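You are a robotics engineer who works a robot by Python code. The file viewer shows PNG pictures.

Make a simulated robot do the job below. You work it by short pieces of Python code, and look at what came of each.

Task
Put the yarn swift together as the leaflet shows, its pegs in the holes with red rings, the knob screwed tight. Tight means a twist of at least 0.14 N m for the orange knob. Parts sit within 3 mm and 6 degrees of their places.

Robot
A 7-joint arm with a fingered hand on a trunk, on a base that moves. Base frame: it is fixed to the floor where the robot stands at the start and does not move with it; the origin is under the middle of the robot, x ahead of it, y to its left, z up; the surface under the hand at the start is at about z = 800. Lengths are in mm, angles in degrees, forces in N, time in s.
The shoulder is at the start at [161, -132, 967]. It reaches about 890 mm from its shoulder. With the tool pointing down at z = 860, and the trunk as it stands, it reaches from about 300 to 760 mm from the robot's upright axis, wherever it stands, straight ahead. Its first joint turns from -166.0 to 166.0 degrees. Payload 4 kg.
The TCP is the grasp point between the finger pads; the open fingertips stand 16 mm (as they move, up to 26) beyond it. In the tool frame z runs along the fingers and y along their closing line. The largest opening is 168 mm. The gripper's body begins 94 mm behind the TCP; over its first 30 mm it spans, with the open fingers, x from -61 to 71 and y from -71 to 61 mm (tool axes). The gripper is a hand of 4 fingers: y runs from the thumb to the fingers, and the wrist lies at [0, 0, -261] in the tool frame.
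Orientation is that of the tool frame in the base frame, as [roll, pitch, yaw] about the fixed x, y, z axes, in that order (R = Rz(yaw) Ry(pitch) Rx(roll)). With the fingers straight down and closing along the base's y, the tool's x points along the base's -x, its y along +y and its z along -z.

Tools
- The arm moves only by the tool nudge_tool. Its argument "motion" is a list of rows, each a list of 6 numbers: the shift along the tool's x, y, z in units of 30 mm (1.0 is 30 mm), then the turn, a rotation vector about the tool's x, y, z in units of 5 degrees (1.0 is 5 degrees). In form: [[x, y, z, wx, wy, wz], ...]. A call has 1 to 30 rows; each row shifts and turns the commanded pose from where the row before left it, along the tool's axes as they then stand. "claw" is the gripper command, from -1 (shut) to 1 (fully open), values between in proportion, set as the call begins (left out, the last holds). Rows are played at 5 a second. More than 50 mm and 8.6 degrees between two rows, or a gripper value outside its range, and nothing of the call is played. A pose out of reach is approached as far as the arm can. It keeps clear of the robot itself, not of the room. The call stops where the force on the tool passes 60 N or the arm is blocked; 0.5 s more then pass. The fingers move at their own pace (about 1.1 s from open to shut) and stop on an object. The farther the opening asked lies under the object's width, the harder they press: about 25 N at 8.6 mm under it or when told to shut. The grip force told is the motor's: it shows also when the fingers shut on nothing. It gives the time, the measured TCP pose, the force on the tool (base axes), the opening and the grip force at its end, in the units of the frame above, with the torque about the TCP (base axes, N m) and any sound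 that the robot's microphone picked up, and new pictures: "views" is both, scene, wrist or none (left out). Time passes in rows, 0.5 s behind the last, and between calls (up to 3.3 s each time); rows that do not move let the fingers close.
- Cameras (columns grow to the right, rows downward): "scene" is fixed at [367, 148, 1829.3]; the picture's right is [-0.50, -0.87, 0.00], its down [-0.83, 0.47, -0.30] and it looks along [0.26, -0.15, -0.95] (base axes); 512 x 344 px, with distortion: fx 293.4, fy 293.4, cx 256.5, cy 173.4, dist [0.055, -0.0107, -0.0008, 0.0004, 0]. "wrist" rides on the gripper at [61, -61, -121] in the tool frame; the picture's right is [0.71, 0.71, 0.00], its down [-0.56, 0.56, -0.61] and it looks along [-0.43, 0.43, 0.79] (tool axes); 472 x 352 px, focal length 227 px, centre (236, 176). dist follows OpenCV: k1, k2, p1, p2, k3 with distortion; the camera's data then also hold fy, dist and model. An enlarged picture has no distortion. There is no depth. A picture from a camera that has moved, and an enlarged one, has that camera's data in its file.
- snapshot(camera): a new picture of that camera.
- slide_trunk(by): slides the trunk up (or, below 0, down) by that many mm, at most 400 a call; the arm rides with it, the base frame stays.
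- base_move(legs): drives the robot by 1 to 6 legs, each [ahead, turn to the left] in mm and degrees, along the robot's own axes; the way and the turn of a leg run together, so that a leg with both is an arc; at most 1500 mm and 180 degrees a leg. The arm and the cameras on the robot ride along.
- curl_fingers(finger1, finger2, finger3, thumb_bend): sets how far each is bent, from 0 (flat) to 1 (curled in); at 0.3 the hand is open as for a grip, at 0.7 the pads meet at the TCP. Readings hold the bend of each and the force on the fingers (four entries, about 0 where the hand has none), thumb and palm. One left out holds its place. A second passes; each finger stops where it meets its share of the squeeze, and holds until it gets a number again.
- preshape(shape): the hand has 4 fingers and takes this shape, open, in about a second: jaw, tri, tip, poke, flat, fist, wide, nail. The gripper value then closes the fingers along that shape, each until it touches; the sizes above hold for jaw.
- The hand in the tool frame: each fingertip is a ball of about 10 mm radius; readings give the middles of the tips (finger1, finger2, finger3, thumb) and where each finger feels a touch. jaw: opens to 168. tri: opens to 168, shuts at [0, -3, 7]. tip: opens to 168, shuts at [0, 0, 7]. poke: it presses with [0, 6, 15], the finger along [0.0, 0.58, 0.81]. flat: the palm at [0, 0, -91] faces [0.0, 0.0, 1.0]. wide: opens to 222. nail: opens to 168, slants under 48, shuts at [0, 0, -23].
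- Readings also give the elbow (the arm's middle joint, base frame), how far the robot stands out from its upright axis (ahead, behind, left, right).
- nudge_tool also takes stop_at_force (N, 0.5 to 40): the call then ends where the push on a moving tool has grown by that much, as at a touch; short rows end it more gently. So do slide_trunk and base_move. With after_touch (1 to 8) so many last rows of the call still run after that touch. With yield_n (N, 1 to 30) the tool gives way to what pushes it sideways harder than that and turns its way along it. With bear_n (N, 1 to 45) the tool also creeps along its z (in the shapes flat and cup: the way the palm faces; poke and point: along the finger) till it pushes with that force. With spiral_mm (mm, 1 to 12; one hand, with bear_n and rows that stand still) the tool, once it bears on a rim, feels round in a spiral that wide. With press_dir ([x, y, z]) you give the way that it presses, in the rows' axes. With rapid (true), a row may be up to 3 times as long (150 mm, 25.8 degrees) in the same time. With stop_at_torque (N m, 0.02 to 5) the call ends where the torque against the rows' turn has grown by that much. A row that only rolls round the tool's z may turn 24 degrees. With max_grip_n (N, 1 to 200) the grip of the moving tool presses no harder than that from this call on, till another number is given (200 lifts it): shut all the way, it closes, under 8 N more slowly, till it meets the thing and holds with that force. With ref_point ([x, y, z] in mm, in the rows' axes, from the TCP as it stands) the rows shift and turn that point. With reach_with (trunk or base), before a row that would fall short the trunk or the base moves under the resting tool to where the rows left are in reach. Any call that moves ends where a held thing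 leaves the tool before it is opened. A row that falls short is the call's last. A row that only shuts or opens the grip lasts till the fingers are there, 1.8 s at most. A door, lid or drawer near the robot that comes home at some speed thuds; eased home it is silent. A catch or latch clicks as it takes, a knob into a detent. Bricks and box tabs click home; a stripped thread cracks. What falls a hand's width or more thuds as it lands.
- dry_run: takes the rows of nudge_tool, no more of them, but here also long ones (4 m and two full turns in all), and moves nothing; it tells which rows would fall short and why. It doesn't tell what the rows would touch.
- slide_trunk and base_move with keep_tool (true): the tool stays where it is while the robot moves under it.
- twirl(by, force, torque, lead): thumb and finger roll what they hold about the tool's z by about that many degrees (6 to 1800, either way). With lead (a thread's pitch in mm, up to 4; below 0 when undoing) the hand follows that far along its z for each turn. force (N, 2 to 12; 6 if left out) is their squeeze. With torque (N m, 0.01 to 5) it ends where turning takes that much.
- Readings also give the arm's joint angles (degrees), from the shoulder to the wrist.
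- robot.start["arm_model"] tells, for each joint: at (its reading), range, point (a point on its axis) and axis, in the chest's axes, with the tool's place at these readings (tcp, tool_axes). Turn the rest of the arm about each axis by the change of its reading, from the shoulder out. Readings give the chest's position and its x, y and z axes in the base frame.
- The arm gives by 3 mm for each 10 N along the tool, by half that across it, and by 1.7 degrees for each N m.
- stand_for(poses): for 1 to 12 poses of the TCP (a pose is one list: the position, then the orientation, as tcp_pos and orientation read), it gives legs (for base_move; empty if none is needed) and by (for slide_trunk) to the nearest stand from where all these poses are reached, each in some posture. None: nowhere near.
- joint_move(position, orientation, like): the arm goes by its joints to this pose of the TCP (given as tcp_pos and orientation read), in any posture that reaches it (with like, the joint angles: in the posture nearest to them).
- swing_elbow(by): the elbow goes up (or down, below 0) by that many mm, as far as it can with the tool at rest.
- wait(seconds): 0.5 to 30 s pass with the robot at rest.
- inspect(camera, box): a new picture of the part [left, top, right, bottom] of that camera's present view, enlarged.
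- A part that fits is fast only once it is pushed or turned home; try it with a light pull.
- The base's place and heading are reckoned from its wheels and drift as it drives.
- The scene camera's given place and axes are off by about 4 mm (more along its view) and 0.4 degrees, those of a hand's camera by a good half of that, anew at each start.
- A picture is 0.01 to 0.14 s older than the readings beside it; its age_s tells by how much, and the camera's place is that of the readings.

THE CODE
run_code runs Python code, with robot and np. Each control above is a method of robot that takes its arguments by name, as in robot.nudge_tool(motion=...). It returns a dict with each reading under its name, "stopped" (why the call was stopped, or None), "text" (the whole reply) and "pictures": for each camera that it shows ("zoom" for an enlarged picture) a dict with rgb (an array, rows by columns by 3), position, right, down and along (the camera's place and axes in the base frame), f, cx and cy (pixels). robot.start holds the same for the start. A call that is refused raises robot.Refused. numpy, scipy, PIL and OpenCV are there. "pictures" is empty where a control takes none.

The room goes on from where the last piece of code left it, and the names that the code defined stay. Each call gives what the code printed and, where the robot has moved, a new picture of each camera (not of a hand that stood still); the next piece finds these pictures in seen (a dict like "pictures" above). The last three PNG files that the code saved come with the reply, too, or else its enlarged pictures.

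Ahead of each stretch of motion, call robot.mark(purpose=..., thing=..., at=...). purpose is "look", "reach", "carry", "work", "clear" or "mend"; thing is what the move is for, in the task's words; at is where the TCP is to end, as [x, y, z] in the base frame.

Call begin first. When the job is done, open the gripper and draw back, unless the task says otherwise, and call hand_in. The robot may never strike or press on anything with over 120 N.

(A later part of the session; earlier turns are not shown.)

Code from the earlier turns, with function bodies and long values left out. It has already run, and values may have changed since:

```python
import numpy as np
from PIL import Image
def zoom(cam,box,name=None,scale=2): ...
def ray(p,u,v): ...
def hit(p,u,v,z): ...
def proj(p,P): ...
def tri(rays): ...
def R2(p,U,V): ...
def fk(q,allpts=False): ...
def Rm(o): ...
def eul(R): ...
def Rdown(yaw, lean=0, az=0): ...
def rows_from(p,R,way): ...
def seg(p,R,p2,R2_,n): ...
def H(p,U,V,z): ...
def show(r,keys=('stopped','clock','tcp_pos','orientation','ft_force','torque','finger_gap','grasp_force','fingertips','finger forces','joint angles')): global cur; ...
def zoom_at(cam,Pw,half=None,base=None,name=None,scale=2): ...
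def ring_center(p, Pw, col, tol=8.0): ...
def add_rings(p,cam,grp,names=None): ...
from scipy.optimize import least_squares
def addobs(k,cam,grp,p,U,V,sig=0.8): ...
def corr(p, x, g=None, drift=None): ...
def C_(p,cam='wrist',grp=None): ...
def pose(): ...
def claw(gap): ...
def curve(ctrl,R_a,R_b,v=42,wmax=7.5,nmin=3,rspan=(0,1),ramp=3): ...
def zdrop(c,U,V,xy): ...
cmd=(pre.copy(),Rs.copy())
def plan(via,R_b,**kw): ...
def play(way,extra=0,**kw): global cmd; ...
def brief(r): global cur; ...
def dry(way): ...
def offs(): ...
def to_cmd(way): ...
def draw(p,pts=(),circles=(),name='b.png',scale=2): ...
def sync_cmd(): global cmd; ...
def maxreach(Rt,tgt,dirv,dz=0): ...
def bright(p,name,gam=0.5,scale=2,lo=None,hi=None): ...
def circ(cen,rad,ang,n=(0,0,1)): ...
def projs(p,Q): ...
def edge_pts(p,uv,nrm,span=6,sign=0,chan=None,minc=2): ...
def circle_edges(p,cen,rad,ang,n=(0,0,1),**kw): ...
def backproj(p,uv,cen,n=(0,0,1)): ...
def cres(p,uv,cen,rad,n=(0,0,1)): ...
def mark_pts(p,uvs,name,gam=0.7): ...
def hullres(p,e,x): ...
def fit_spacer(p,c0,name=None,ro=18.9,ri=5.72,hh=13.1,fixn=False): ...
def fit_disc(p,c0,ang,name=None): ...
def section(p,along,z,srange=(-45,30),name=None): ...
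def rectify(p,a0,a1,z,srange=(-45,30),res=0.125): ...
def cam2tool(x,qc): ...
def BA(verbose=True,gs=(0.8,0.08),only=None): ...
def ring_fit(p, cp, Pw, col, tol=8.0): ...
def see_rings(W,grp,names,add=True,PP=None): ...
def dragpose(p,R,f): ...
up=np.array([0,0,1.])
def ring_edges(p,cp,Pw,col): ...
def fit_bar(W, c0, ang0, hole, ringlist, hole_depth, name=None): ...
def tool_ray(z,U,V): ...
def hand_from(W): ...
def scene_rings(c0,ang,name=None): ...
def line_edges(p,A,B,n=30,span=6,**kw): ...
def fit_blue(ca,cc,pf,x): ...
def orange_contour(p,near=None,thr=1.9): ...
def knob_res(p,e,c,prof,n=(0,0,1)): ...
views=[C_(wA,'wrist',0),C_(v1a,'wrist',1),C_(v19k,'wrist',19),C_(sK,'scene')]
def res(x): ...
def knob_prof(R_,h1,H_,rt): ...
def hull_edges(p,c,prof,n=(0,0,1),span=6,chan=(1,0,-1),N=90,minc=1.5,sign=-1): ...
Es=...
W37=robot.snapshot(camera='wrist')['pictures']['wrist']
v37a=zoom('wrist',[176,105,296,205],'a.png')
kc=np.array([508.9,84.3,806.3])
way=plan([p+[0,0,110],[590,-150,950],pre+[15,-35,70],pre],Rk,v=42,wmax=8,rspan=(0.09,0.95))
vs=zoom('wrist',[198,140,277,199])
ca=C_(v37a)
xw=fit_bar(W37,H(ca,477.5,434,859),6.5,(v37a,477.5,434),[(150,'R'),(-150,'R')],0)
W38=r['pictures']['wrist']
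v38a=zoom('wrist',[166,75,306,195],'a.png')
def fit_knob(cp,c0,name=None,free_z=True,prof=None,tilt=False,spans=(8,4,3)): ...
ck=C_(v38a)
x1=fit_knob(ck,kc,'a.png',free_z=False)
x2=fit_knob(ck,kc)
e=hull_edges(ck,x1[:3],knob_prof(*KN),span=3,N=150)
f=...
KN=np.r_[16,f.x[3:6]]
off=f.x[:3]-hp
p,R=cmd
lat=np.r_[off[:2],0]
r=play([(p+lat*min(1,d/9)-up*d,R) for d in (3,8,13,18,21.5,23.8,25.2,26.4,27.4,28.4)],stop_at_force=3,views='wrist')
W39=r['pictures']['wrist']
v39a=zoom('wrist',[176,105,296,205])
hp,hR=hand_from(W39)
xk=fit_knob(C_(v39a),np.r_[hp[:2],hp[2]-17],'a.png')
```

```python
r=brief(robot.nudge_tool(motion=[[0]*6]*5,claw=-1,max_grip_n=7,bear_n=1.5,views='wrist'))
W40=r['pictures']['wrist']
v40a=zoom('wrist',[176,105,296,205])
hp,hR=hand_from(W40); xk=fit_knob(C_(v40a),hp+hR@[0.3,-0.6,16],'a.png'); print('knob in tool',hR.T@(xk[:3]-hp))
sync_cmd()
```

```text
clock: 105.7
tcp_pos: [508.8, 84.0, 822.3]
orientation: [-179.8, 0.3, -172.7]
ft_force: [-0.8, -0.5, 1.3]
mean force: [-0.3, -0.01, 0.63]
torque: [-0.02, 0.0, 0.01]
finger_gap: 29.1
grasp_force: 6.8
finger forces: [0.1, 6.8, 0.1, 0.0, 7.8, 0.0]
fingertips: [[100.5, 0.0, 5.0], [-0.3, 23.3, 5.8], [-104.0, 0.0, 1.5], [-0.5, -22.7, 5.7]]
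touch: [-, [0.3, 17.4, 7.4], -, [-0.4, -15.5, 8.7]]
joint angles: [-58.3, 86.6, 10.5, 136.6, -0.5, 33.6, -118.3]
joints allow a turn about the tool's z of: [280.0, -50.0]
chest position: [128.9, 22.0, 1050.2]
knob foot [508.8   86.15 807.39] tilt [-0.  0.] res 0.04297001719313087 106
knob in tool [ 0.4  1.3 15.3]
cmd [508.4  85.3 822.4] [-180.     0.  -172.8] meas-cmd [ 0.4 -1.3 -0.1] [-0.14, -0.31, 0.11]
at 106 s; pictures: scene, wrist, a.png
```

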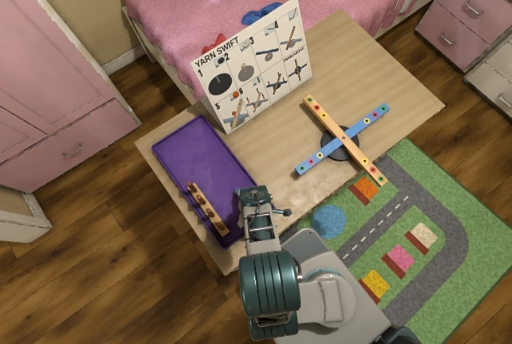

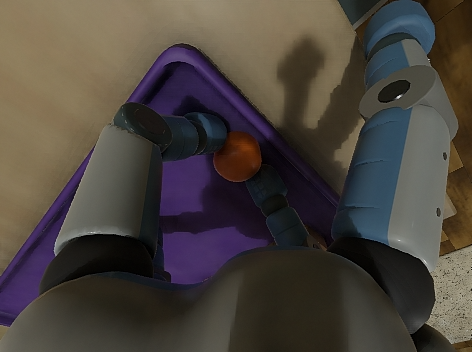

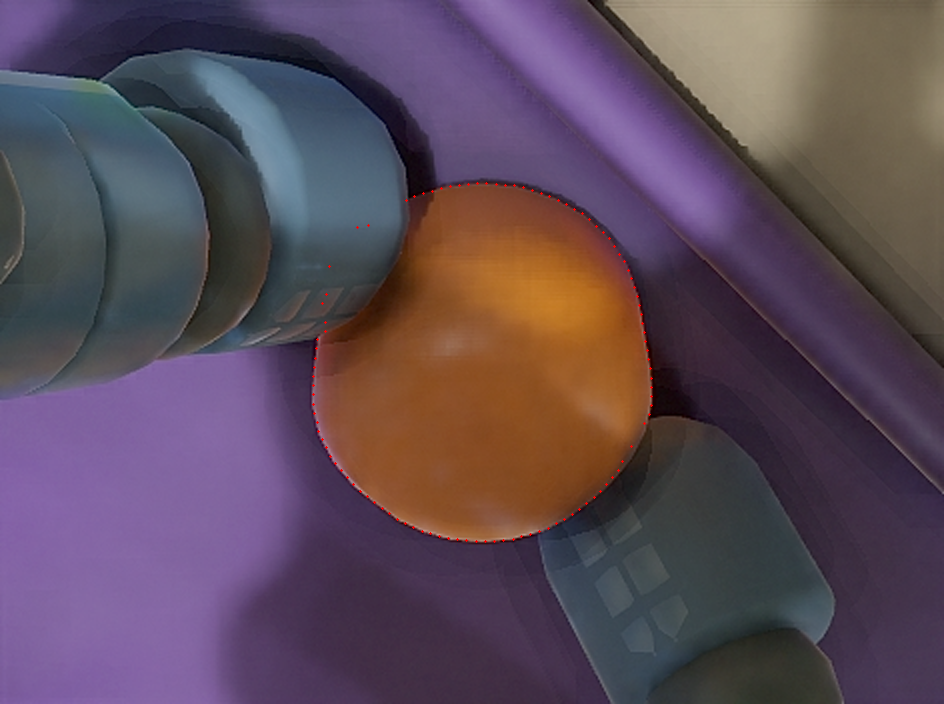

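```python
p,R=cmd
robot.mark(purpose='carry',thing='orange knob onto the stud',at=[590.2,-322.2,886])
r=play([(p+up*d,R) for d in (1.5,5,11,17,21)],views='wrist')
W41=r['pictures']['wrist']
v41a=zoom('wrist',[176,105,296,205])
hp,hR=hand_from(W41); xk=fit_knob(C_(v41a),hp+hR@[0.4,1.3,15.3],'a.png',tilt=True); print('knob in tool',hR.T@(xk[:3]-hp))
p,R=cmd
Rk2=Rdown(20)
tgt=np.array([590.2,-322.2,872+15.5+12])-Rk2@[0.4,1.3,0]
way=plan([p+[0,-2,95],[560,-100,935],tgt+[-3,30,45],tgt],Rk2,v=36,ramp=3)
print(np.array([w_[0] for w_ in way])); dry(way)
```

```text
clock: 107.0
tcp_pos: [508.7, 84.2, 844.2]
orientation: [-179.9, 0.2, -172.6]
ft_force: [0.3, 0.9, -0.3]
torque: [0.03, -0.01, 0.01]
finger_gap: 29.8
grasp_force: 7.2
finger forces: [0.0, 6.3, 0.0, 0.1, 6.3, 0.0]
fingertips: [[98.4, -0.3, 4.8], [-0.3, 23.3, 5.8], [-98.3, -0.2, 5.8], [-0.5, -22.7, 5.7]]
touch: [-, [-0.2, 17.1, 6.3], -, [0.1, -14.8, 6.0]]
joint angles: [-58.2, 86.6, 6.6, 135.9, -0.6, 38.2, -118.4]
joints allow a turn about the tool's z of: [280.0, -50.0]
chest position: [128.9, 22.0, 1050.1]
meas-cmd [ 0.3 -1.1  0.8] [-0.06, -0.19, 0.21]
knob foot [509.67  85.13 828.44] tilt [-0.07  1.77] res 0.03944350266299601 108
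knob in tool [ 0.4  1.  15.1]
[[ 508.6   84.5  852.5]
 [ 510.4   77.3  871.6]
 [ 516.1   55.   893.6]
 [ 523.6   24.9  908.2]
 [ 531.2   -7.2  917.5]
 [ 538.8  -40.1  923.7]
 [ 546.1  -73.4  927.8]
 [ 553.2 -106.9  930.4]
 [ 560.1 -140.5  931.7]
 [ 566.6 -174.2  931.8]
 [ 572.9 -207.9  930.5]
 [ 578.8 -241.6  927.7]
 [ 584.3 -275.1  922.5]
 [ 588.5 -303.3  914. ]
 [ 590.5 -318.8  904.6]
 [ 591.  -323.3  899.5]]
16 every row is in reach
fingertips at the last pose, as now bent (base frame): [[499.0, -357.0, 895.0], [583.0, -301.0, 894.0], [683.0, -290.0, 895.0], [599.0, -344.0, 894.0]]
at 107 s; pictures: scene, wrist, a.png
```

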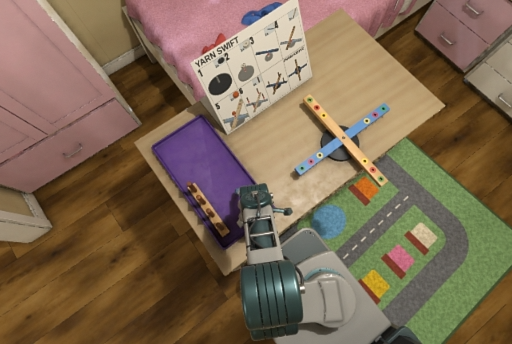

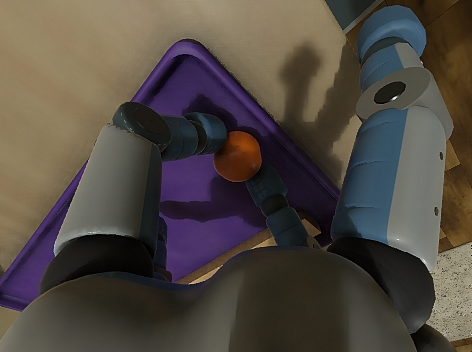

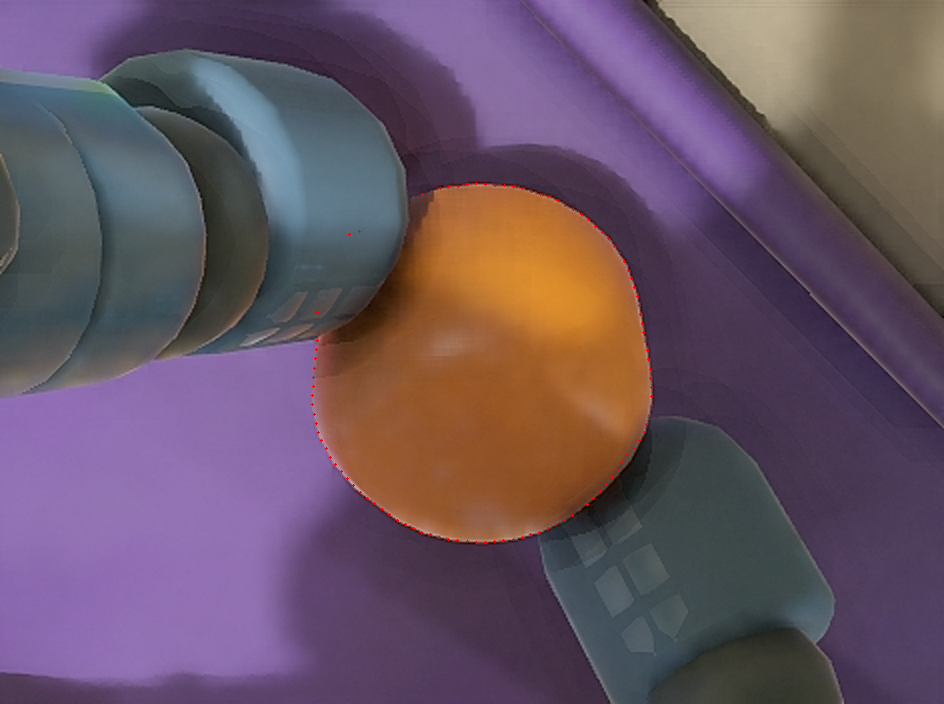

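```python
r=play(way,views='wrist')
W42=r['pictures']['wrist']
v42a=zoom('wrist',[176,105,296,205]); v42c=zoom('wrist',[118,2,358,190],'b.png')
hp,hR=hand_from(W42); xk=fit_knob(C_(v42a),hp+hR@[0.4,1.3,15.3],'a.png'); print('knob in tool',hR.T@(xk[:3]-hp))
```

```text
clock: 110.7
tcp_pos: [592.1, -322.3, 902.4]
orientation: [-179.7, 0.1, -160.2]
ft_force: [1.1, 0.1, -0.5]
torque: [0.03, 0.0, 0.02]
finger_gap: 29.7
grasp_force: 6.8
finger forces: [0.0, 6.4, 0.0, 0.0, 6.5, 0.1]
fingertips: [[98.4, -0.3, 4.8], [0.4, 22.4, 6.5], [-98.3, -0.2, 5.8], [-0.7, -23.0, 5.5]]
touch: [-, [0.4, 15.9, 6.6], -, [-0.3, -15.1, 6.5]]
joint angles: [-9.4, 75.4, 34.2, 80.0, 0.1, 65.6, -168.9]
joints allow a turn about the tool's z of: [340.0, 0.0]
chest position: [137.3, 13.4, 1048.6]
meas-cmd [1.1 1.  2.9] [-0.25, -0.2, -0.2]
knob foot [ 592.24 -321.48  887.39] tilt [-0.  0.] res 0.038300296238279685 102
knob in tool [ 0.2  0.7 15.1]
at 111 s; pictures: scene, wrist, b.png, a.png
```

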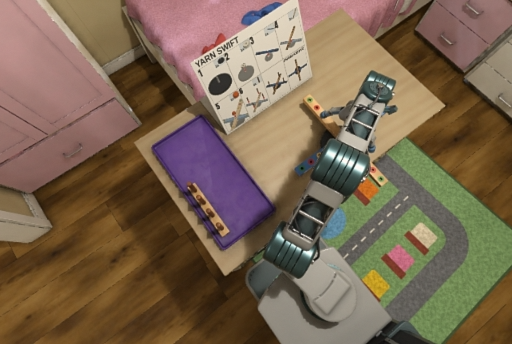

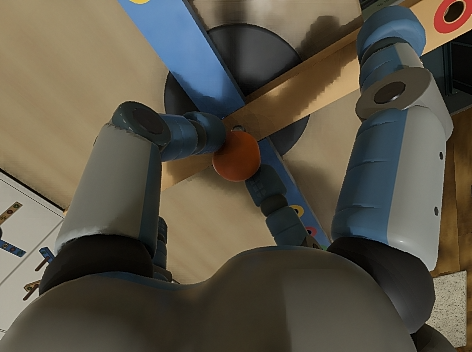

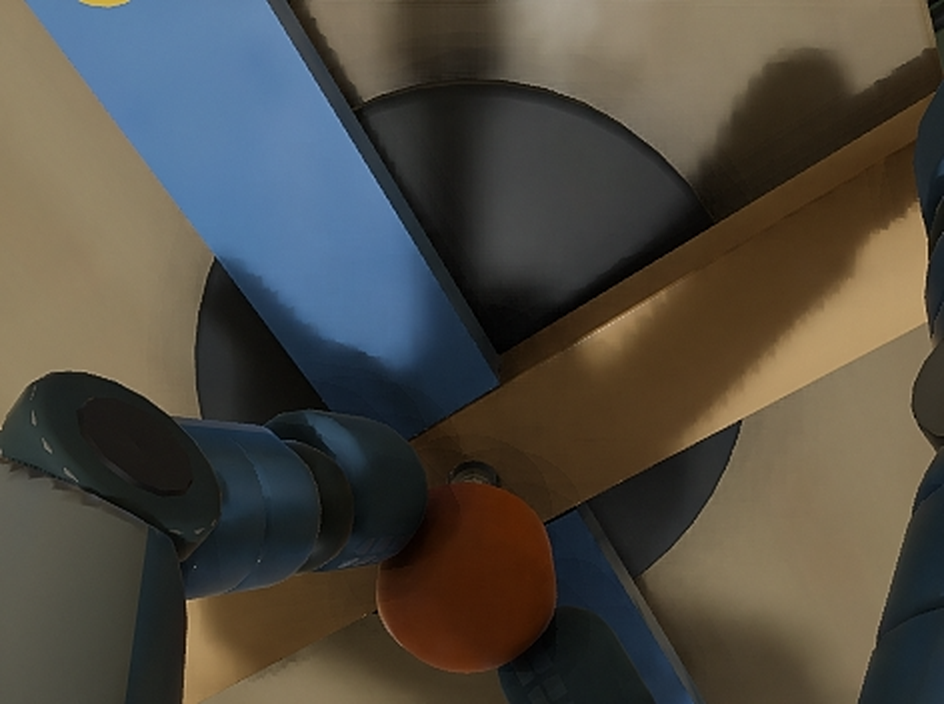

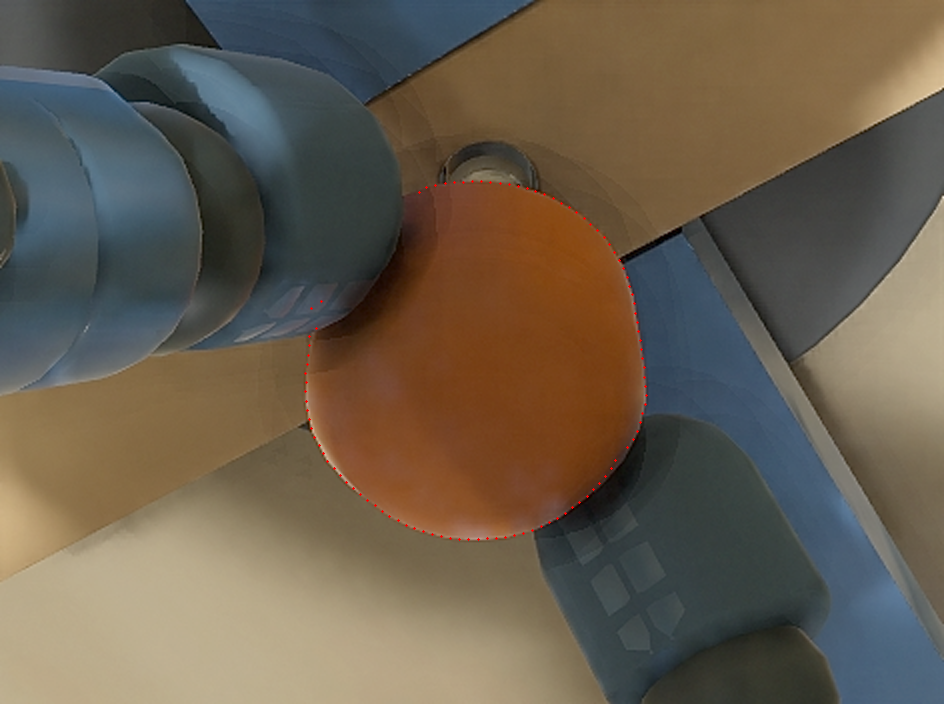

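```python
def dirs(a):
    d=np.array([np.cos(np.radians(a)),np.sin(np.radians(a)),0]); return d,np.array([-d[1],d[0],0])
def fit_cross(x,lines,ringl,holes=(),name=None,spans=(7,3,3)):
    # lines: (cam, arm 0 wood/1 blue, a0, a1, s, dz, chan); ringl: (pic, arm, a, col); holes: (cam, angles)
    x=np.array(x,float)
    for sp_ in spans:
        E=[]
        for cp,k,a0,a1,s_,dz,ch in lines:
            d,n=dirs(x[3+k]); E.append(line_edges(cp,x[:3]+d*a0+n*s_+up*dz,x[:3]+d*a1+n*s_+up*dz,span=sp_,chan=ch,minc=1))
        Er=[ring_edges(z,C_(z),x[:3]+dirs(x[3+k])[0]*a,col) for z,k,a,col in ringl]
        Eh=[circle_edges(cp,x[:3],5.65,ang,span=sp_+1,sign=1,minc=1) for cp,ang in holes]
        def res(x):
            o=[(backproj(cp,e,x[:3]+up*dz)-x[:3])@dirs(x[3+k])[1]-s_ for (cp,k,a0,a1,s_,dz,ch),e in zip(lines,E) if len(e)]
            o+=[cres(C_(z),e,x[:3]+dirs(x[3+k])[0]*a,10.87) for (z,k,a,col),e in zip(ringl,Er) if len(e)]
            o+=[cres(cp,e,x[:3],5.65) for (cp,_),e in zip(holes,Eh) if len(e)]
            return np.concatenate(o+[[(x[4]-x[3]-90.3)*0.3]])
        f=least_squares(res,x,loss='soft_l1',f_scale=0.15); x=f.x
    with np.printoptions(precision=2): print('cross',x,'res',np.median(abs(f.fun)),[len(e) for e in E+Er+Eh])
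    if name: mark_pts(lines[0][0],[e for l,e in zip(lines,E) if l[0] is lines[0][0]],name)
    return x
cc=C_(v42c); ca=C_(v42a)
zr=zoom_at('wrist',np.array([590.2,-322.2,859])-dirs(6.5)[0]*150,half=40,base=C_(W42))
BL=(-1,0,1)
lines=[(cc,1,-30,-95,16,0,None),(cc,1,-30,-95,-16,0,BL),(cc,0,-20,-100,16,0,None),(cc,0,-22,-100,-16,-18,None),(cc,1,22,70,16,0,None),(cc,0,25,70,16,0,None)]
X=fit_cross([590.2,-322.2,859,6.55,97.0],lines,[(zr,0,-150,'R')],[(ca,np.arange(170,320,6))],'a.png')
xd=fit_disc(cc,[590.2,-322.2,802],np.r_[np.arange(200,262,2),np.arange(135,160,2),np.arange(305,345,2)])
print('cross-knob',np.round(X[:3]-xk[:3],2).tolist(),'disc-knob',np.round(xd-xk[:3],2).tolist())
```

```text
cross [ 589.2  -321.02  857.05    6.48   98.28] res 0.1703905717337495 [26, 30, 26, 30, 30, 27, 33, 18]
disc [ 590.92 -320.86  801.55] res 0.061778855367023766 60
cross-knob [-3.04, 0.46, -30.34] disc-knob [-1.32, 0.61, -85.84]
at 111 s; pictures: a.png
```

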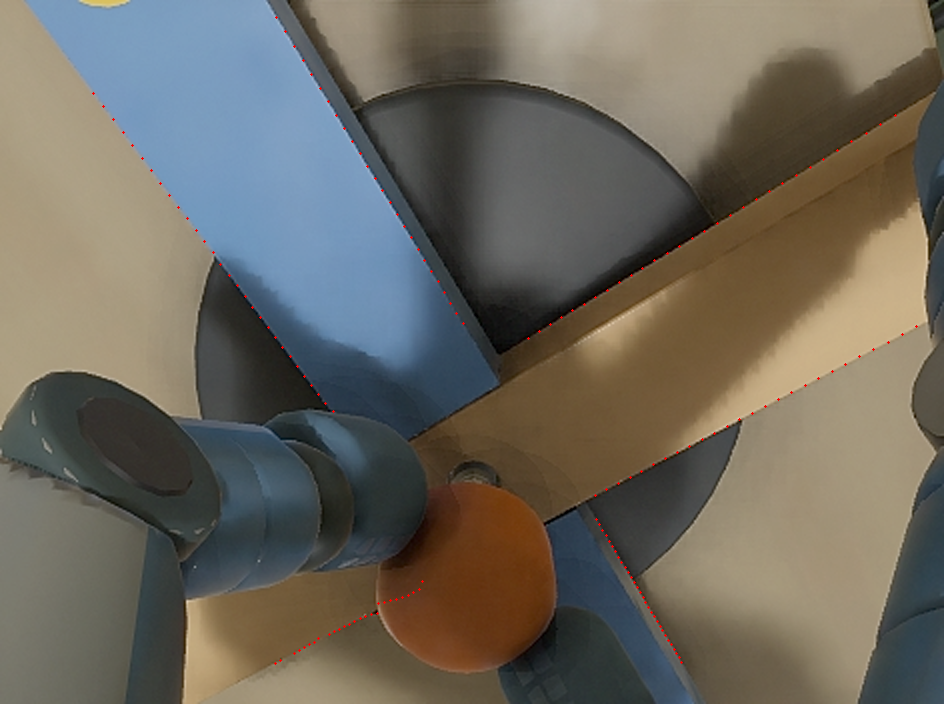

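```python
lines=[(cc,1,-30,-95,16,0,BL),(cc,1,-30,-95,-16,0,BL),(cc,0,-20,-100,16,0,None),(cc,0,-22,-100,-16,-18,None),(cc,0,42,70,16,0,None)]
X=fit_cross([590.7,-321,859,6.55,97.0],lines,[(zr,0,-150,'R')],[(ca,np.arange(170,320,6))],'a.png',spans=(4,3,3))
print('cross-knob',np.round(X[:3]-xk[:3],2).tolist(),'disc-knob',np.round(xd-xk[:3],2).tolist())
print(H(ca,489,178,X[2])-xk[:3])
```

```text
cross [ 590.25 -321.61  858.57    6.43   97.06] res 0.09824613179546393 [26, 30, 27, 30, 27, 32, 25]
cross-knob [-2.0, -0.13, -28.82] disc-knob [-1.32, 0.61, -85.84]
[ -2.3  -1.2 -28.8]
at 111 s; pictures: a.png
```

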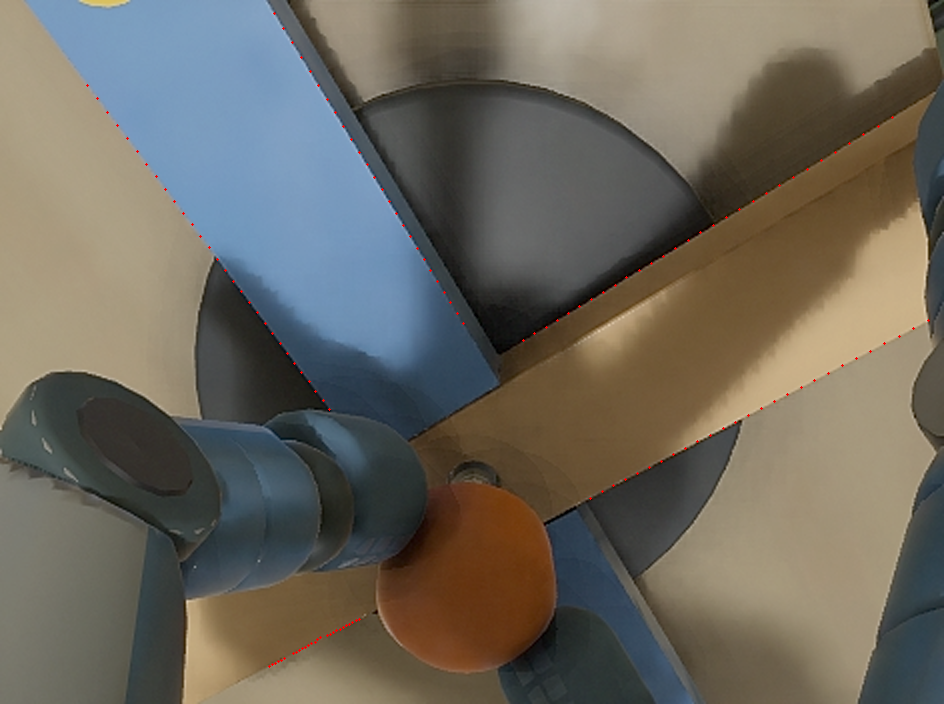

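```python
p,R=cmd
lat=np.array([-1.6,0.2,0])
r=play([(p+lat*a-up*d,R) for a,d in ((.5,2.5),(.9,7),(1,11),(1,13.3))],views='wrist')
def knob_check(W,name=None):
    global X,xk,xd
    va=zoom('wrist',[176,105,296,205]); vc=zoom('wrist',[118,2,358,190]); ca=C_(va); cc=C_(vc)
    hp,hR=hand_from(W); xk=fit_knob(ca,hp+hR@[0.3,0.8,15.1],name); print('knob in tool',hR.T@(xk[:3]-hp))
    zr=zoom_at('wrist',X[:3]-dirs(X[3])[0]*150,half=40,base=C_(W))
    lines=[(cc,1,-35,-95,16,0,BL),(cc,1,-35,-95,-16,0,BL),(cc,0,-25,-85,16,0,None),(cc,0,-22,-90,-16,-18,None)]
    X=fit_cross(X,lines,[(zr,0,-150,'R')],[],'b.png',spans=(6,3,3))
    xd=fit_disc(cc,xd,np.r_[np.arange(200,262,2),np.arange(135,160,2),np.arange(305,345,2)])
    print('cross-knob',np.round(X[:3]-xk[:3],2).tolist(),'disc-knob',np.round(xd-xk[:3],2).tolist())
knob_check(r['pictures']['wrist'],'a.png')
```

```text
clock: 111.7
tcp_pos: [589.7, -323.8, 888.7]
orientation: [-179.7, 0.0, -160.2]
ft_force: [0.3, 1.4, 0.8]
torque: [0.0, -0.01, -0.04]
finger_gap: 29.8
grasp_force: 6.9
finger forces: [0.1, 6.9, 0.0, 0.0, 6.5, 0.0]
fingertips: [[98.4, -0.3, 4.8], [0.4, 22.4, 6.5], [-98.3, -0.2, 5.8], [-0.7, -23.0, 5.5]]
touch: [-, [-0.2, 15.6, 5.9], -, [0.1, -16.0, 5.6]]
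joint angles: [-9.7, 75.9, 35.2, 81.1, 0.2, 63.5, -169.2]
joints allow a turn about the tool's z of: [340.0, 0.0]
chest position: [140.4, 11.9, 1048.8]
meas-cmd [ 0.3 -0.7  2.5] [-0.28, -0.1, -0.2]
knob foot [ 589.09 -322.75  873.3 ] tilt [-0. -0.] res 0.050104805877966285 107
knob in tool [ 0.1  0.5 15. ]
cross [ 588.34 -321.56  857.77    6.52   97.22] res 0.1214688698168949 [27, 29, 30, 30, 27]
disc [ 589.07 -320.83  801.01] res 0.05258028437465612 56
cross-knob [-0.75, 1.19, -15.53] disc-knob [-0.02, 1.92, -72.3]
at 112 s; pictures: scene, wrist, a.png, b.png
```

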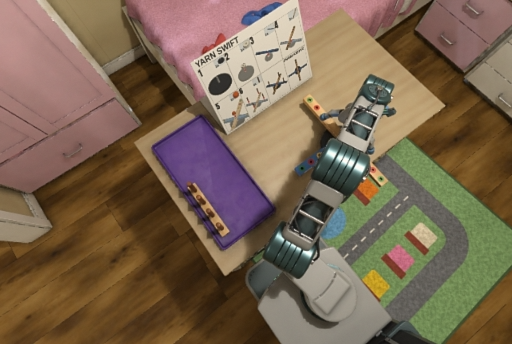

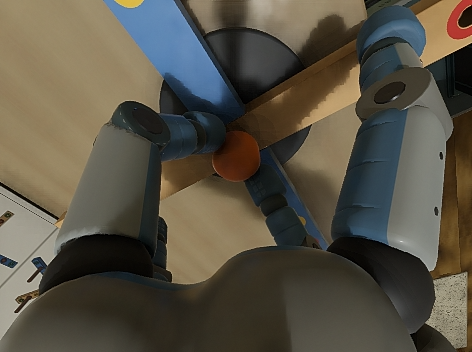

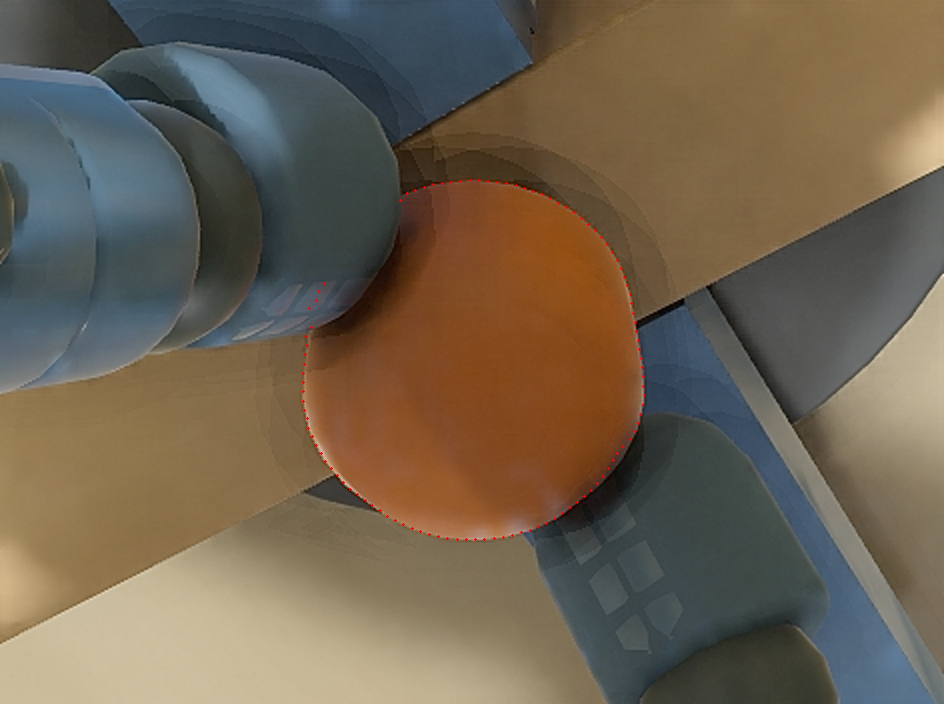

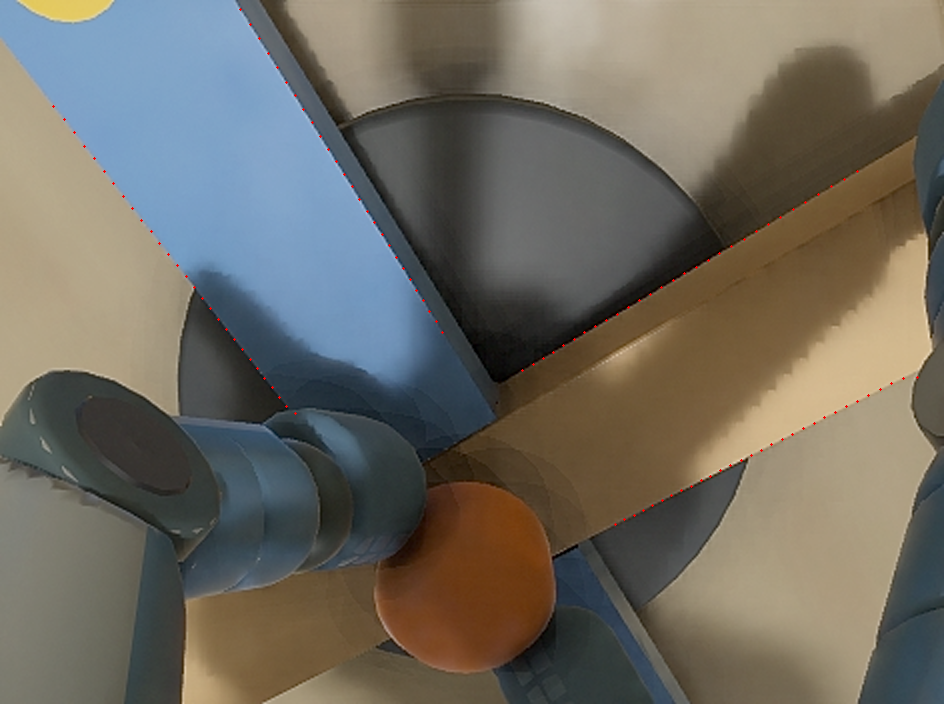

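```python
p,R=cmd
lat=np.array([-0.3,1.4,0])
r=play([(p+lat-up*0.5,R),(p+lat-up*1.5,R)],extra=5,bear_n=3,views='wrist')
knob_check(r['pictures']['wrist'],'a.png'); sync_cmd()
```

```text
clock: 113.3
tcp_pos: [589.6, -322.4, 888.1]
orientation: [-179.7, -0.1, -160.2]
ft_force: [-0.2, 2.0, 2.7]
mean force: [-0.58, 0.66, 1.81]
torque: [0.01, 0.01, 0.03]
finger_gap: 29.8
grasp_force: 7.0
finger forces: [0.0, 7.8, 0.1, 0.0, 6.2, 0.0]
fingertips: [[98.4, -0.3, 4.8], [0.4, 22.4, 6.5], [-98.3, -0.2, 5.8], [-0.7, -23.0, 5.5]]
touch: [-, [-0.3, 15.6, 5.8], -, [0.4, -16.2, 6.6]]
joint angles: [-9.9, 76.0, 35.0, 81.5, 0.2, 63.4, -169.1]
joints allow a turn about the tool's z of: [340.0, 0.0]
chest position: [138.6, 9.6, 1049.0]
meas-cmd [ 0.5 -0.7  3.4] [-0.32, -0.01, -0.2]
knob foot [ 590.48 -322.74  873.07] tilt [ 0. -0.] res 0.04457781632634816 105
knob in tool [ 0.2  0.4 14.5]
cross [ 589.12 -322.16  858.06    6.45   97.22] res 0.12838998488326858 [26, 29, 30, 30, 25]
disc [ 589.88 -321.46  801.3 ] res 0.054486187089253235 55
cross-knob [-1.36, 0.59, -15.01] disc-knob [-0.6, 1.29, -71.77]
cmd [ 589.3 -322.8  884.1] [ 180.    0. -160.] meas-cmd [0.3 0.4 4. ] [-0.32, -0.01, -0.21]
at 113 s; pictures: scene, wrist, a.png, b.png
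```

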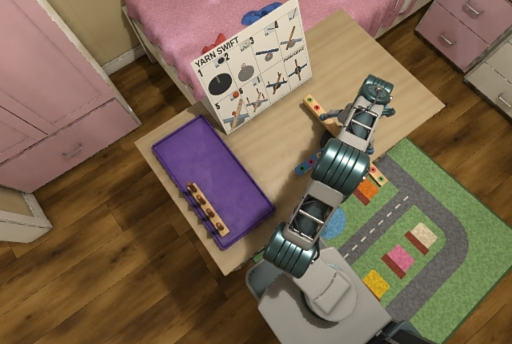

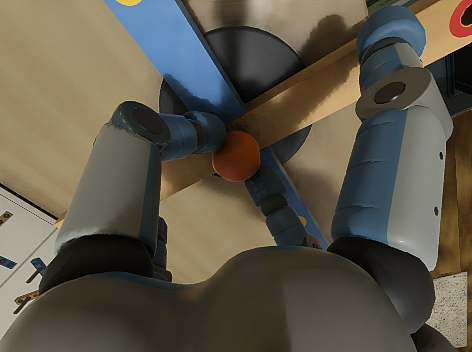

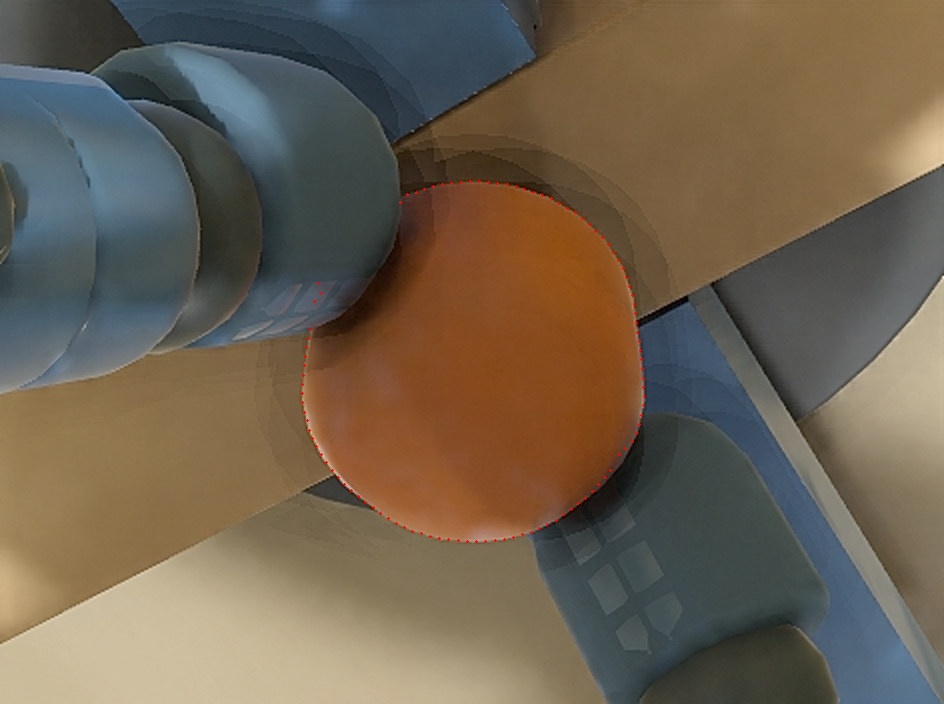

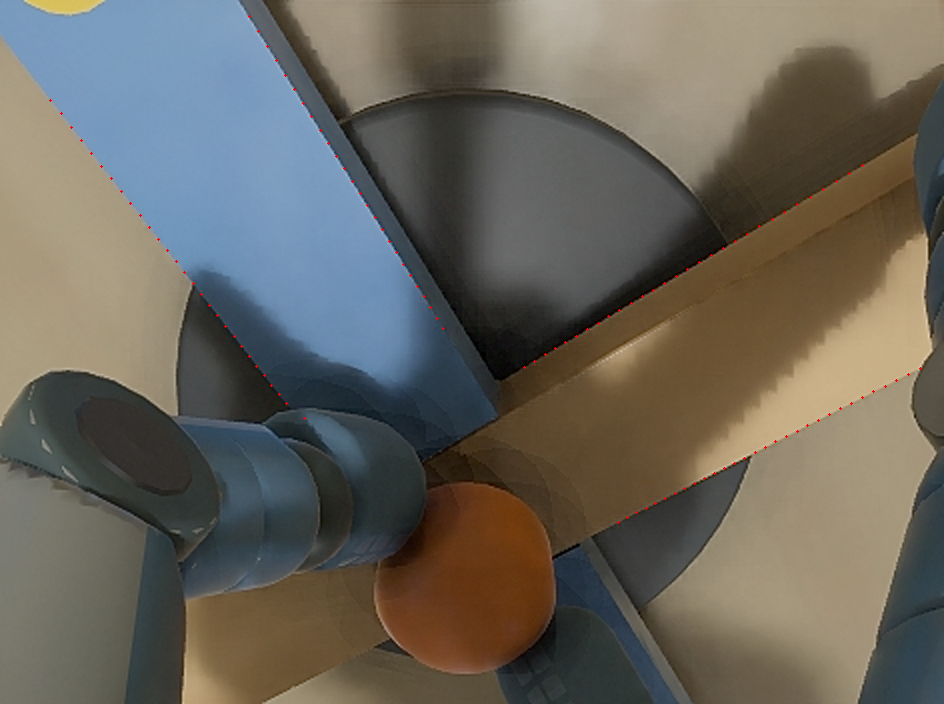

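```python
p,R=cmd
lat=np.array([-0.7,0.9,0])
r=play([(p+lat*.6,R),(p+lat,R)],extra=4,bear_n=3.5,views='wrist')
knob_check(r['pictures']['wrist'],'a.png'); sync_cmd()
```

```text
clock: 114.7
tcp_pos: [589.2, -322.0, 887.6]
orientation: [-179.7, 0.0, -160.2]
ft_force: [-0.5, 0.7, 3.8]
mean force: [0.24, 0.57, 3.18]
torque: [0.01, -0.02, 0.03]
finger_gap: 28.3
grasp_force: 7.4
finger forces: [0.0, 7.4, 0.0, 0.1, 7.0, 0.0]
fingertips: [[98.4, -0.3, 4.8], [0.4, 22.4, 6.5], [-98.3, -0.2, 5.8], [0.0, -22.9, 6.5]]
touch: [-, [-0.6, 15.9, 4.9], -, [0.1, -15.7, 7.6]]
joint angles: [-10.0, 76.2, 34.9, 81.7, 0.2, 63.1, -169.1]
joints allow a turn about the tool's z of: [340.0, 0.0]
chest position: [138.6, 9.6, 1049.0]
meas-cmd [ 0.6 -0.1  3.5] [-0.28, -0.1, -0.21]
knob foot [ 589.66 -321.79  873.28] tilt [ 0. -0.] res 0.05469731086539298 105
knob in tool [ 0.1  0.5 14.9]
cross [ 588.69 -321.66  859.13    6.42   97.17] res 0.12770150248811696 [26, 28, 30, 30, 25]
disc [ 589.4  -320.96  802.3 ] res 0.036352986784670804 56
cross-knob [-0.97, 0.14, -14.15] disc-knob [-0.26, 0.84, -70.98]
cmd [ 589. -322.  884.] [-180.   -0. -160.] meas-cmd [0.2 0.  3.6] [-0.25, -0.1, -0.21]
at 115 s; pictures: scene, wrist, a.png, b.png
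```

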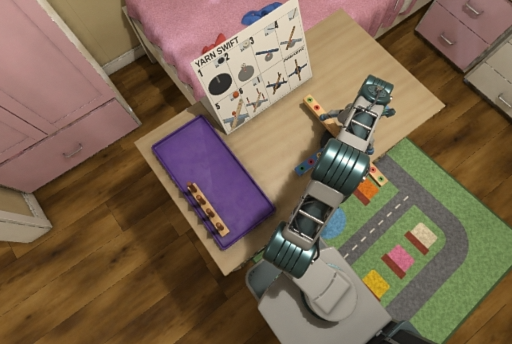

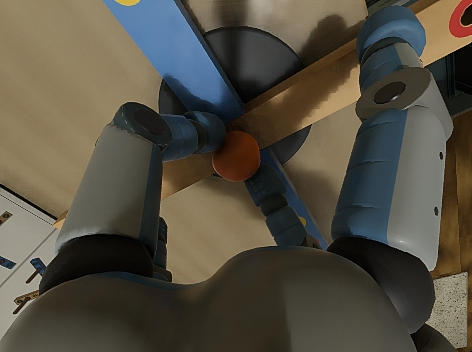

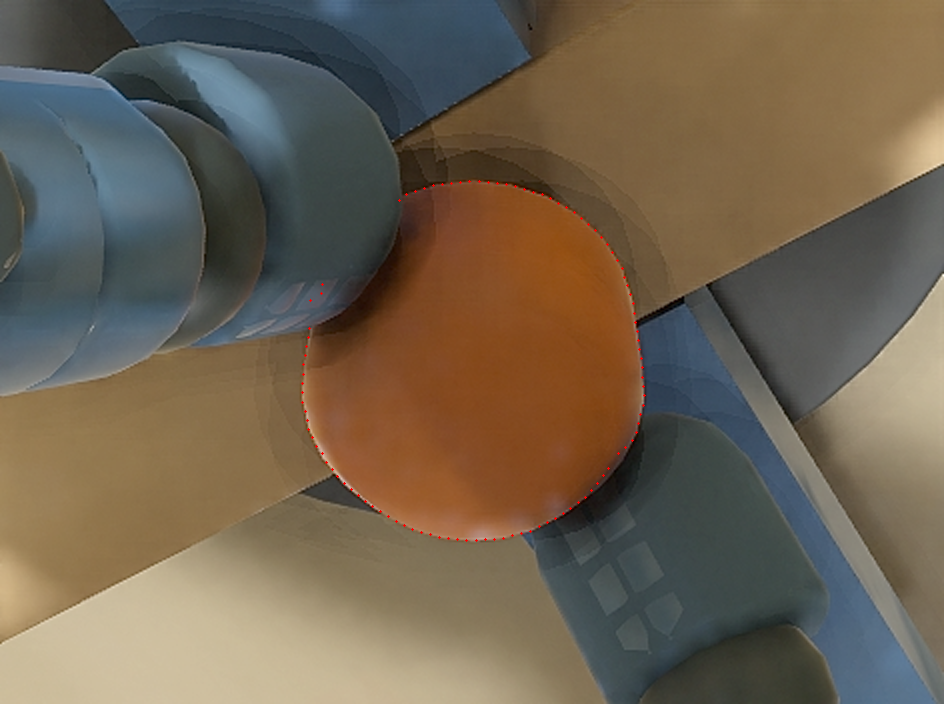

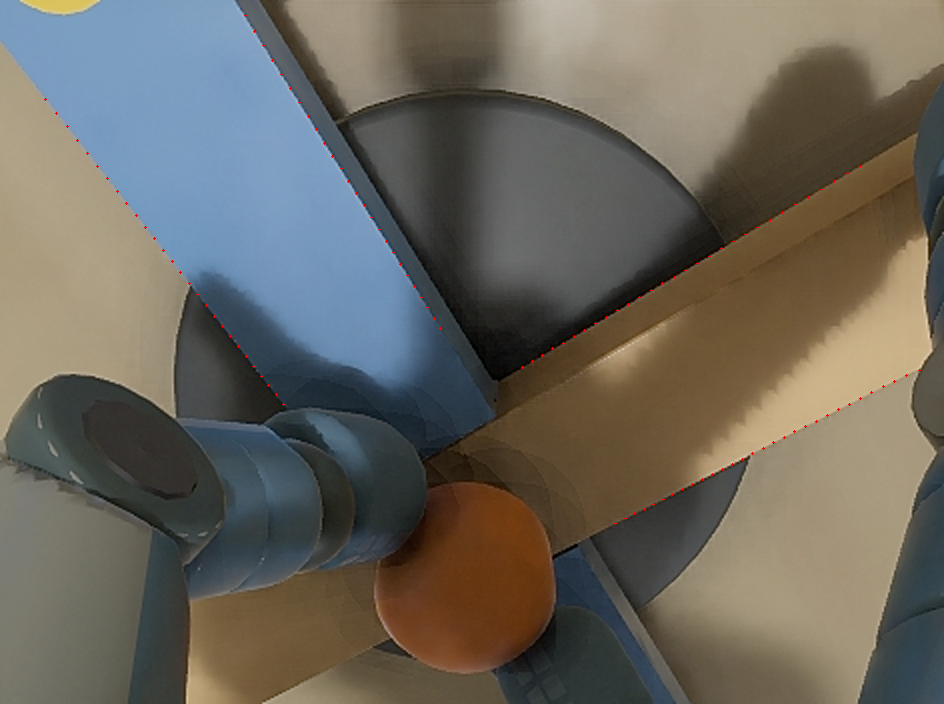

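```python
robot.mark(purpose='work',thing='orange knob (screw it on)',at=[590,-322,877])
def roll_rows(total,step=22.):
    n=int(np.ceil(abs(total)/step))+1
    wgt=np.ones(n); wgt[0]=0.45; wgt[-1]=0.55
    return [[0,0,0,0,0,float(a/5)] for a in wgt/wgt.sum()*total]
z0=cur['tcp_pos'][2]
r=brief(robot.nudge_tool(motion=[[0,0,0,0,0,1.2],[0,0,0,0,0,2.4]]+roll_rows(312,18),bear_n=3.5,stop_at_torque=0.12,views='wrist'))
W45=r['pictures']['wrist']
va=zoom('wrist',[176,105,296,205]); vc=zoom('wrist',[118,2,358,190],'b.png')
hp,hR=hand_from(W45); xk=fit_knob(C_(va),hp+hR@[0.1,0.5,15],'a.png',tilt=True); print('knob in tool',hR.T@(xk[:3]-hp)); sync_cmd()
```

```text
clock: 119.5
tcp_pos: [590.2, -322.5, 879.5]
orientation: [180.0, -0.2, -130.2]
ft_force: [0.1, 2.2, 3.6]
torque: [0.06, 0.05, 0.05]
finger_gap: 31.1
grasp_force: 6.2
finger forces: [0.0, 7.7, 0.1, 0.0, 6.6, 0.0]
fingertips: [[98.4, -0.3, 4.8], [0.4, 22.4, 6.5], [-98.3, -0.2, 5.8], [0.2, -22.0, 5.2]]
touch: [-, [-0.2, 15.6, 5.2], -, [0.2, -14.6, 6.1]]
joint angles: [-9.7, 75.7, 36.5, 81.3, 0.5, 62.4, 160.8]
joints allow a turn about the tool's z of: [10.0, -330.0]
chest position: [138.0, 12.9, 1050.4]
knob foot [ 588.68 -321.1   866.16] tilt [ 0.34 -1.17] res 0.04098589422141252 106
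knob in tool [-0.2  0.8 13. ]
cmd [ 588.7 -321.8  877.1] [-180.    -0.  -129.9] meas-cmd [ 1.5 -0.7  2.4] [-0.15, 0.13, -0.28]
at 120 s; pictures: scene, wrist, b.png, a.png
```

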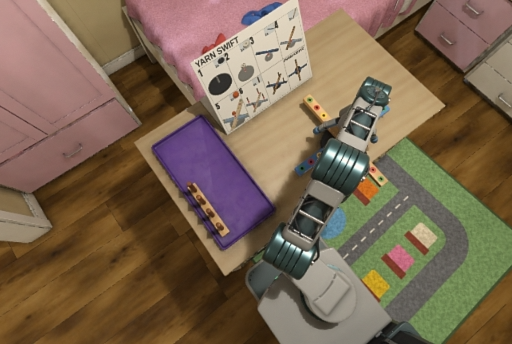

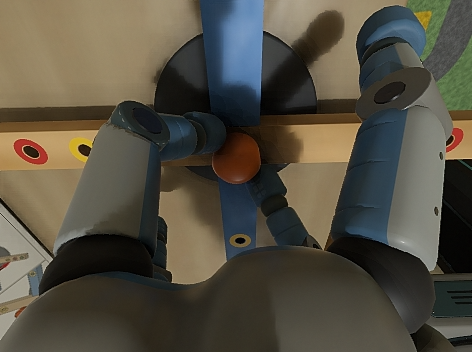

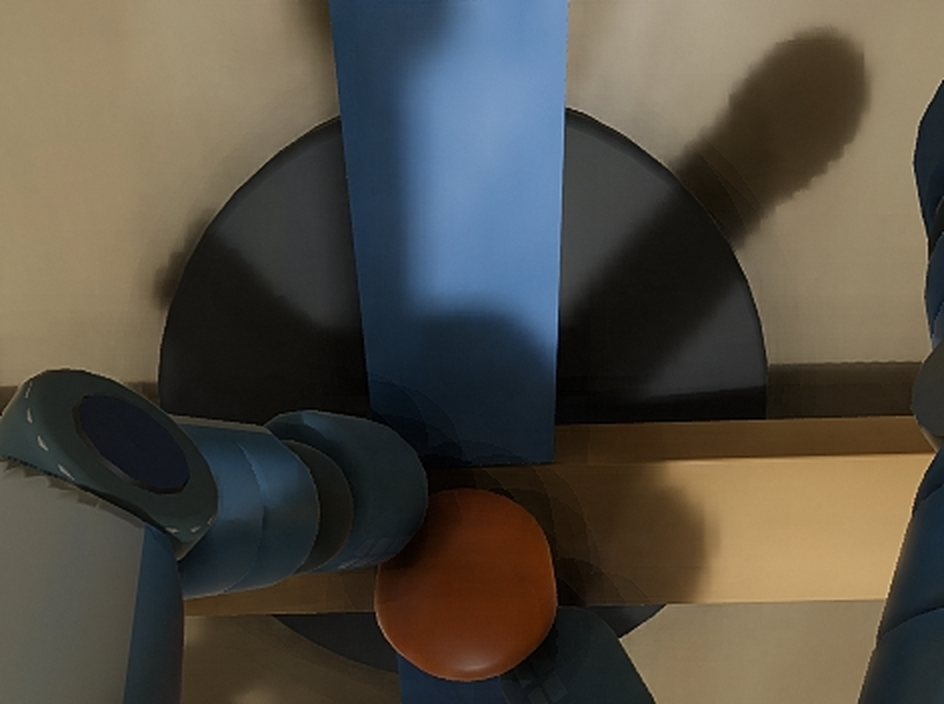

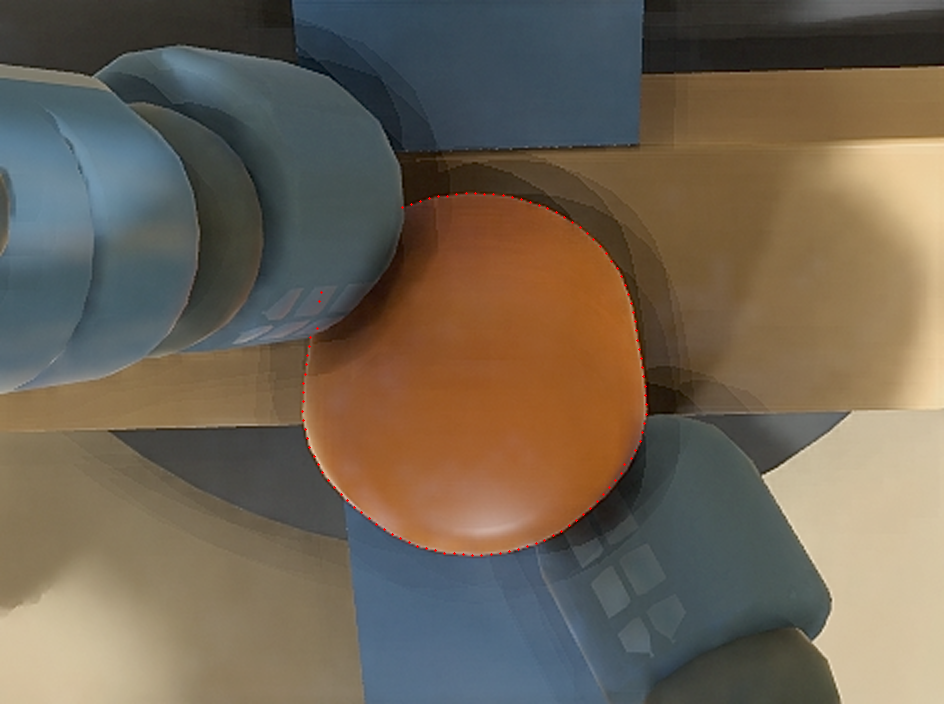

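```python
def knob_height(W,name=None):
    # foot of the knob over the wooden arm's top, from one hand-camera view
    global xk,X
    hp,hR=hand_from(W); cW=C_(W)
    va=zoom('wrist',[176,105,296,205]); xk=fit_knob(C_(va),np.r_[hp[:2],hp[2]-KZ],name)
    rl=[]
    for k in (0,1):
        for a,col in ((110,'Y'),(-110,'Y'),(150,'R'),(-150,'R')):
            q=X[:3]+dirs(X[3+k])[0]*a
            if (q-cW['position'])@cW['along']<20: continue
            u,v=proj(cW,q)
            if 0<u<472 and 0<v<250:
                z=zoom_at('wrist',q,half=40,base=cW)
                if len(ring_edges(z,C_(z),q,col))>=20: rl.append((z,k,a,col))
    X=fit_cross(X,[],rl,spans=(3,3)); print([(k,a) for _,k,a,_ in rl],'knob foot over arms %.2f'%(xk[2]-X[2]),'xy',xk[:2]-X[:2],'in tool',hR.T@(xk[:3]-hp))
KZ=13; knob_height(W45)
rows=[[0,0,0,0,0,0],[0,0,-2.5/30,0,0,0]]+roll_rows(-330,23)
r=brief(robot.nudge_tool(motion=rows,claw=claw(42),views='wrist'))
KZ=15.5; knob_height(r['pictures']['wrist'],'a.png'); sync_cmd()
```

```text
knob foot [ 588.73 -321.22  866.12] tilt [-0. -0.] res 0.03885169157873136 106
cross [ 589.01 -322.22  859.66    6.68   97.43] res 0.08392293799704476 [35, 60, 27, 60]
[(0, 110), (0, 150), (0, -150), (1, 110)] knob foot over arms 6.46 xy [-0.3  1. ] in tool [-0.1  0.7 13. ]
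clock: 124.9
tcp_pos: [587.5, -323.3, 879.5]
orientation: [-179.8, -0.1, -160.0]
ft_force: [-0.2, -0.6, -0.6]
torque: [0.02, 0.02, 0.0]
finger_gap: 44.1
grasp_force: 0.1
finger forces: [0.0, 0.1, 0.1, 0.0, 0.1, 0.0]
fingertips: [[124.5, 0.5, -12.3], [0.7, 30.1, 6.0], [-124.6, 0.0, -11.6], [-0.6, -29.8, 5.3]]
joint angles: [0.7, 64.2, 29.3, 92.7, 0.2, 57.8, -168.2]
joints allow a turn about the tool's z of: [340.0, 0.0]
chest position: [140.7, 10.4, 1051.4]
knob foot [ 589.67 -320.76  865.56] tilt [-0.  0.] res 0.03619414342068694 120
cross [ 589.21 -319.45  859.49    7.93   98.23] res 0.02617735650392916 [38]
[(0, -110)] knob foot over arms 6.06 xy [ 0.5 -1.3] in tool [-1.6  0.6 14.2]
cmd [ 588.7 -322.3  879.3] [-180.     0.  -159.9] meas-cmd [-1.2 -1.   0.2] [-0.22, 0.03, -0.08]
at 125 s; pictures: scene, wrist, a.png
```

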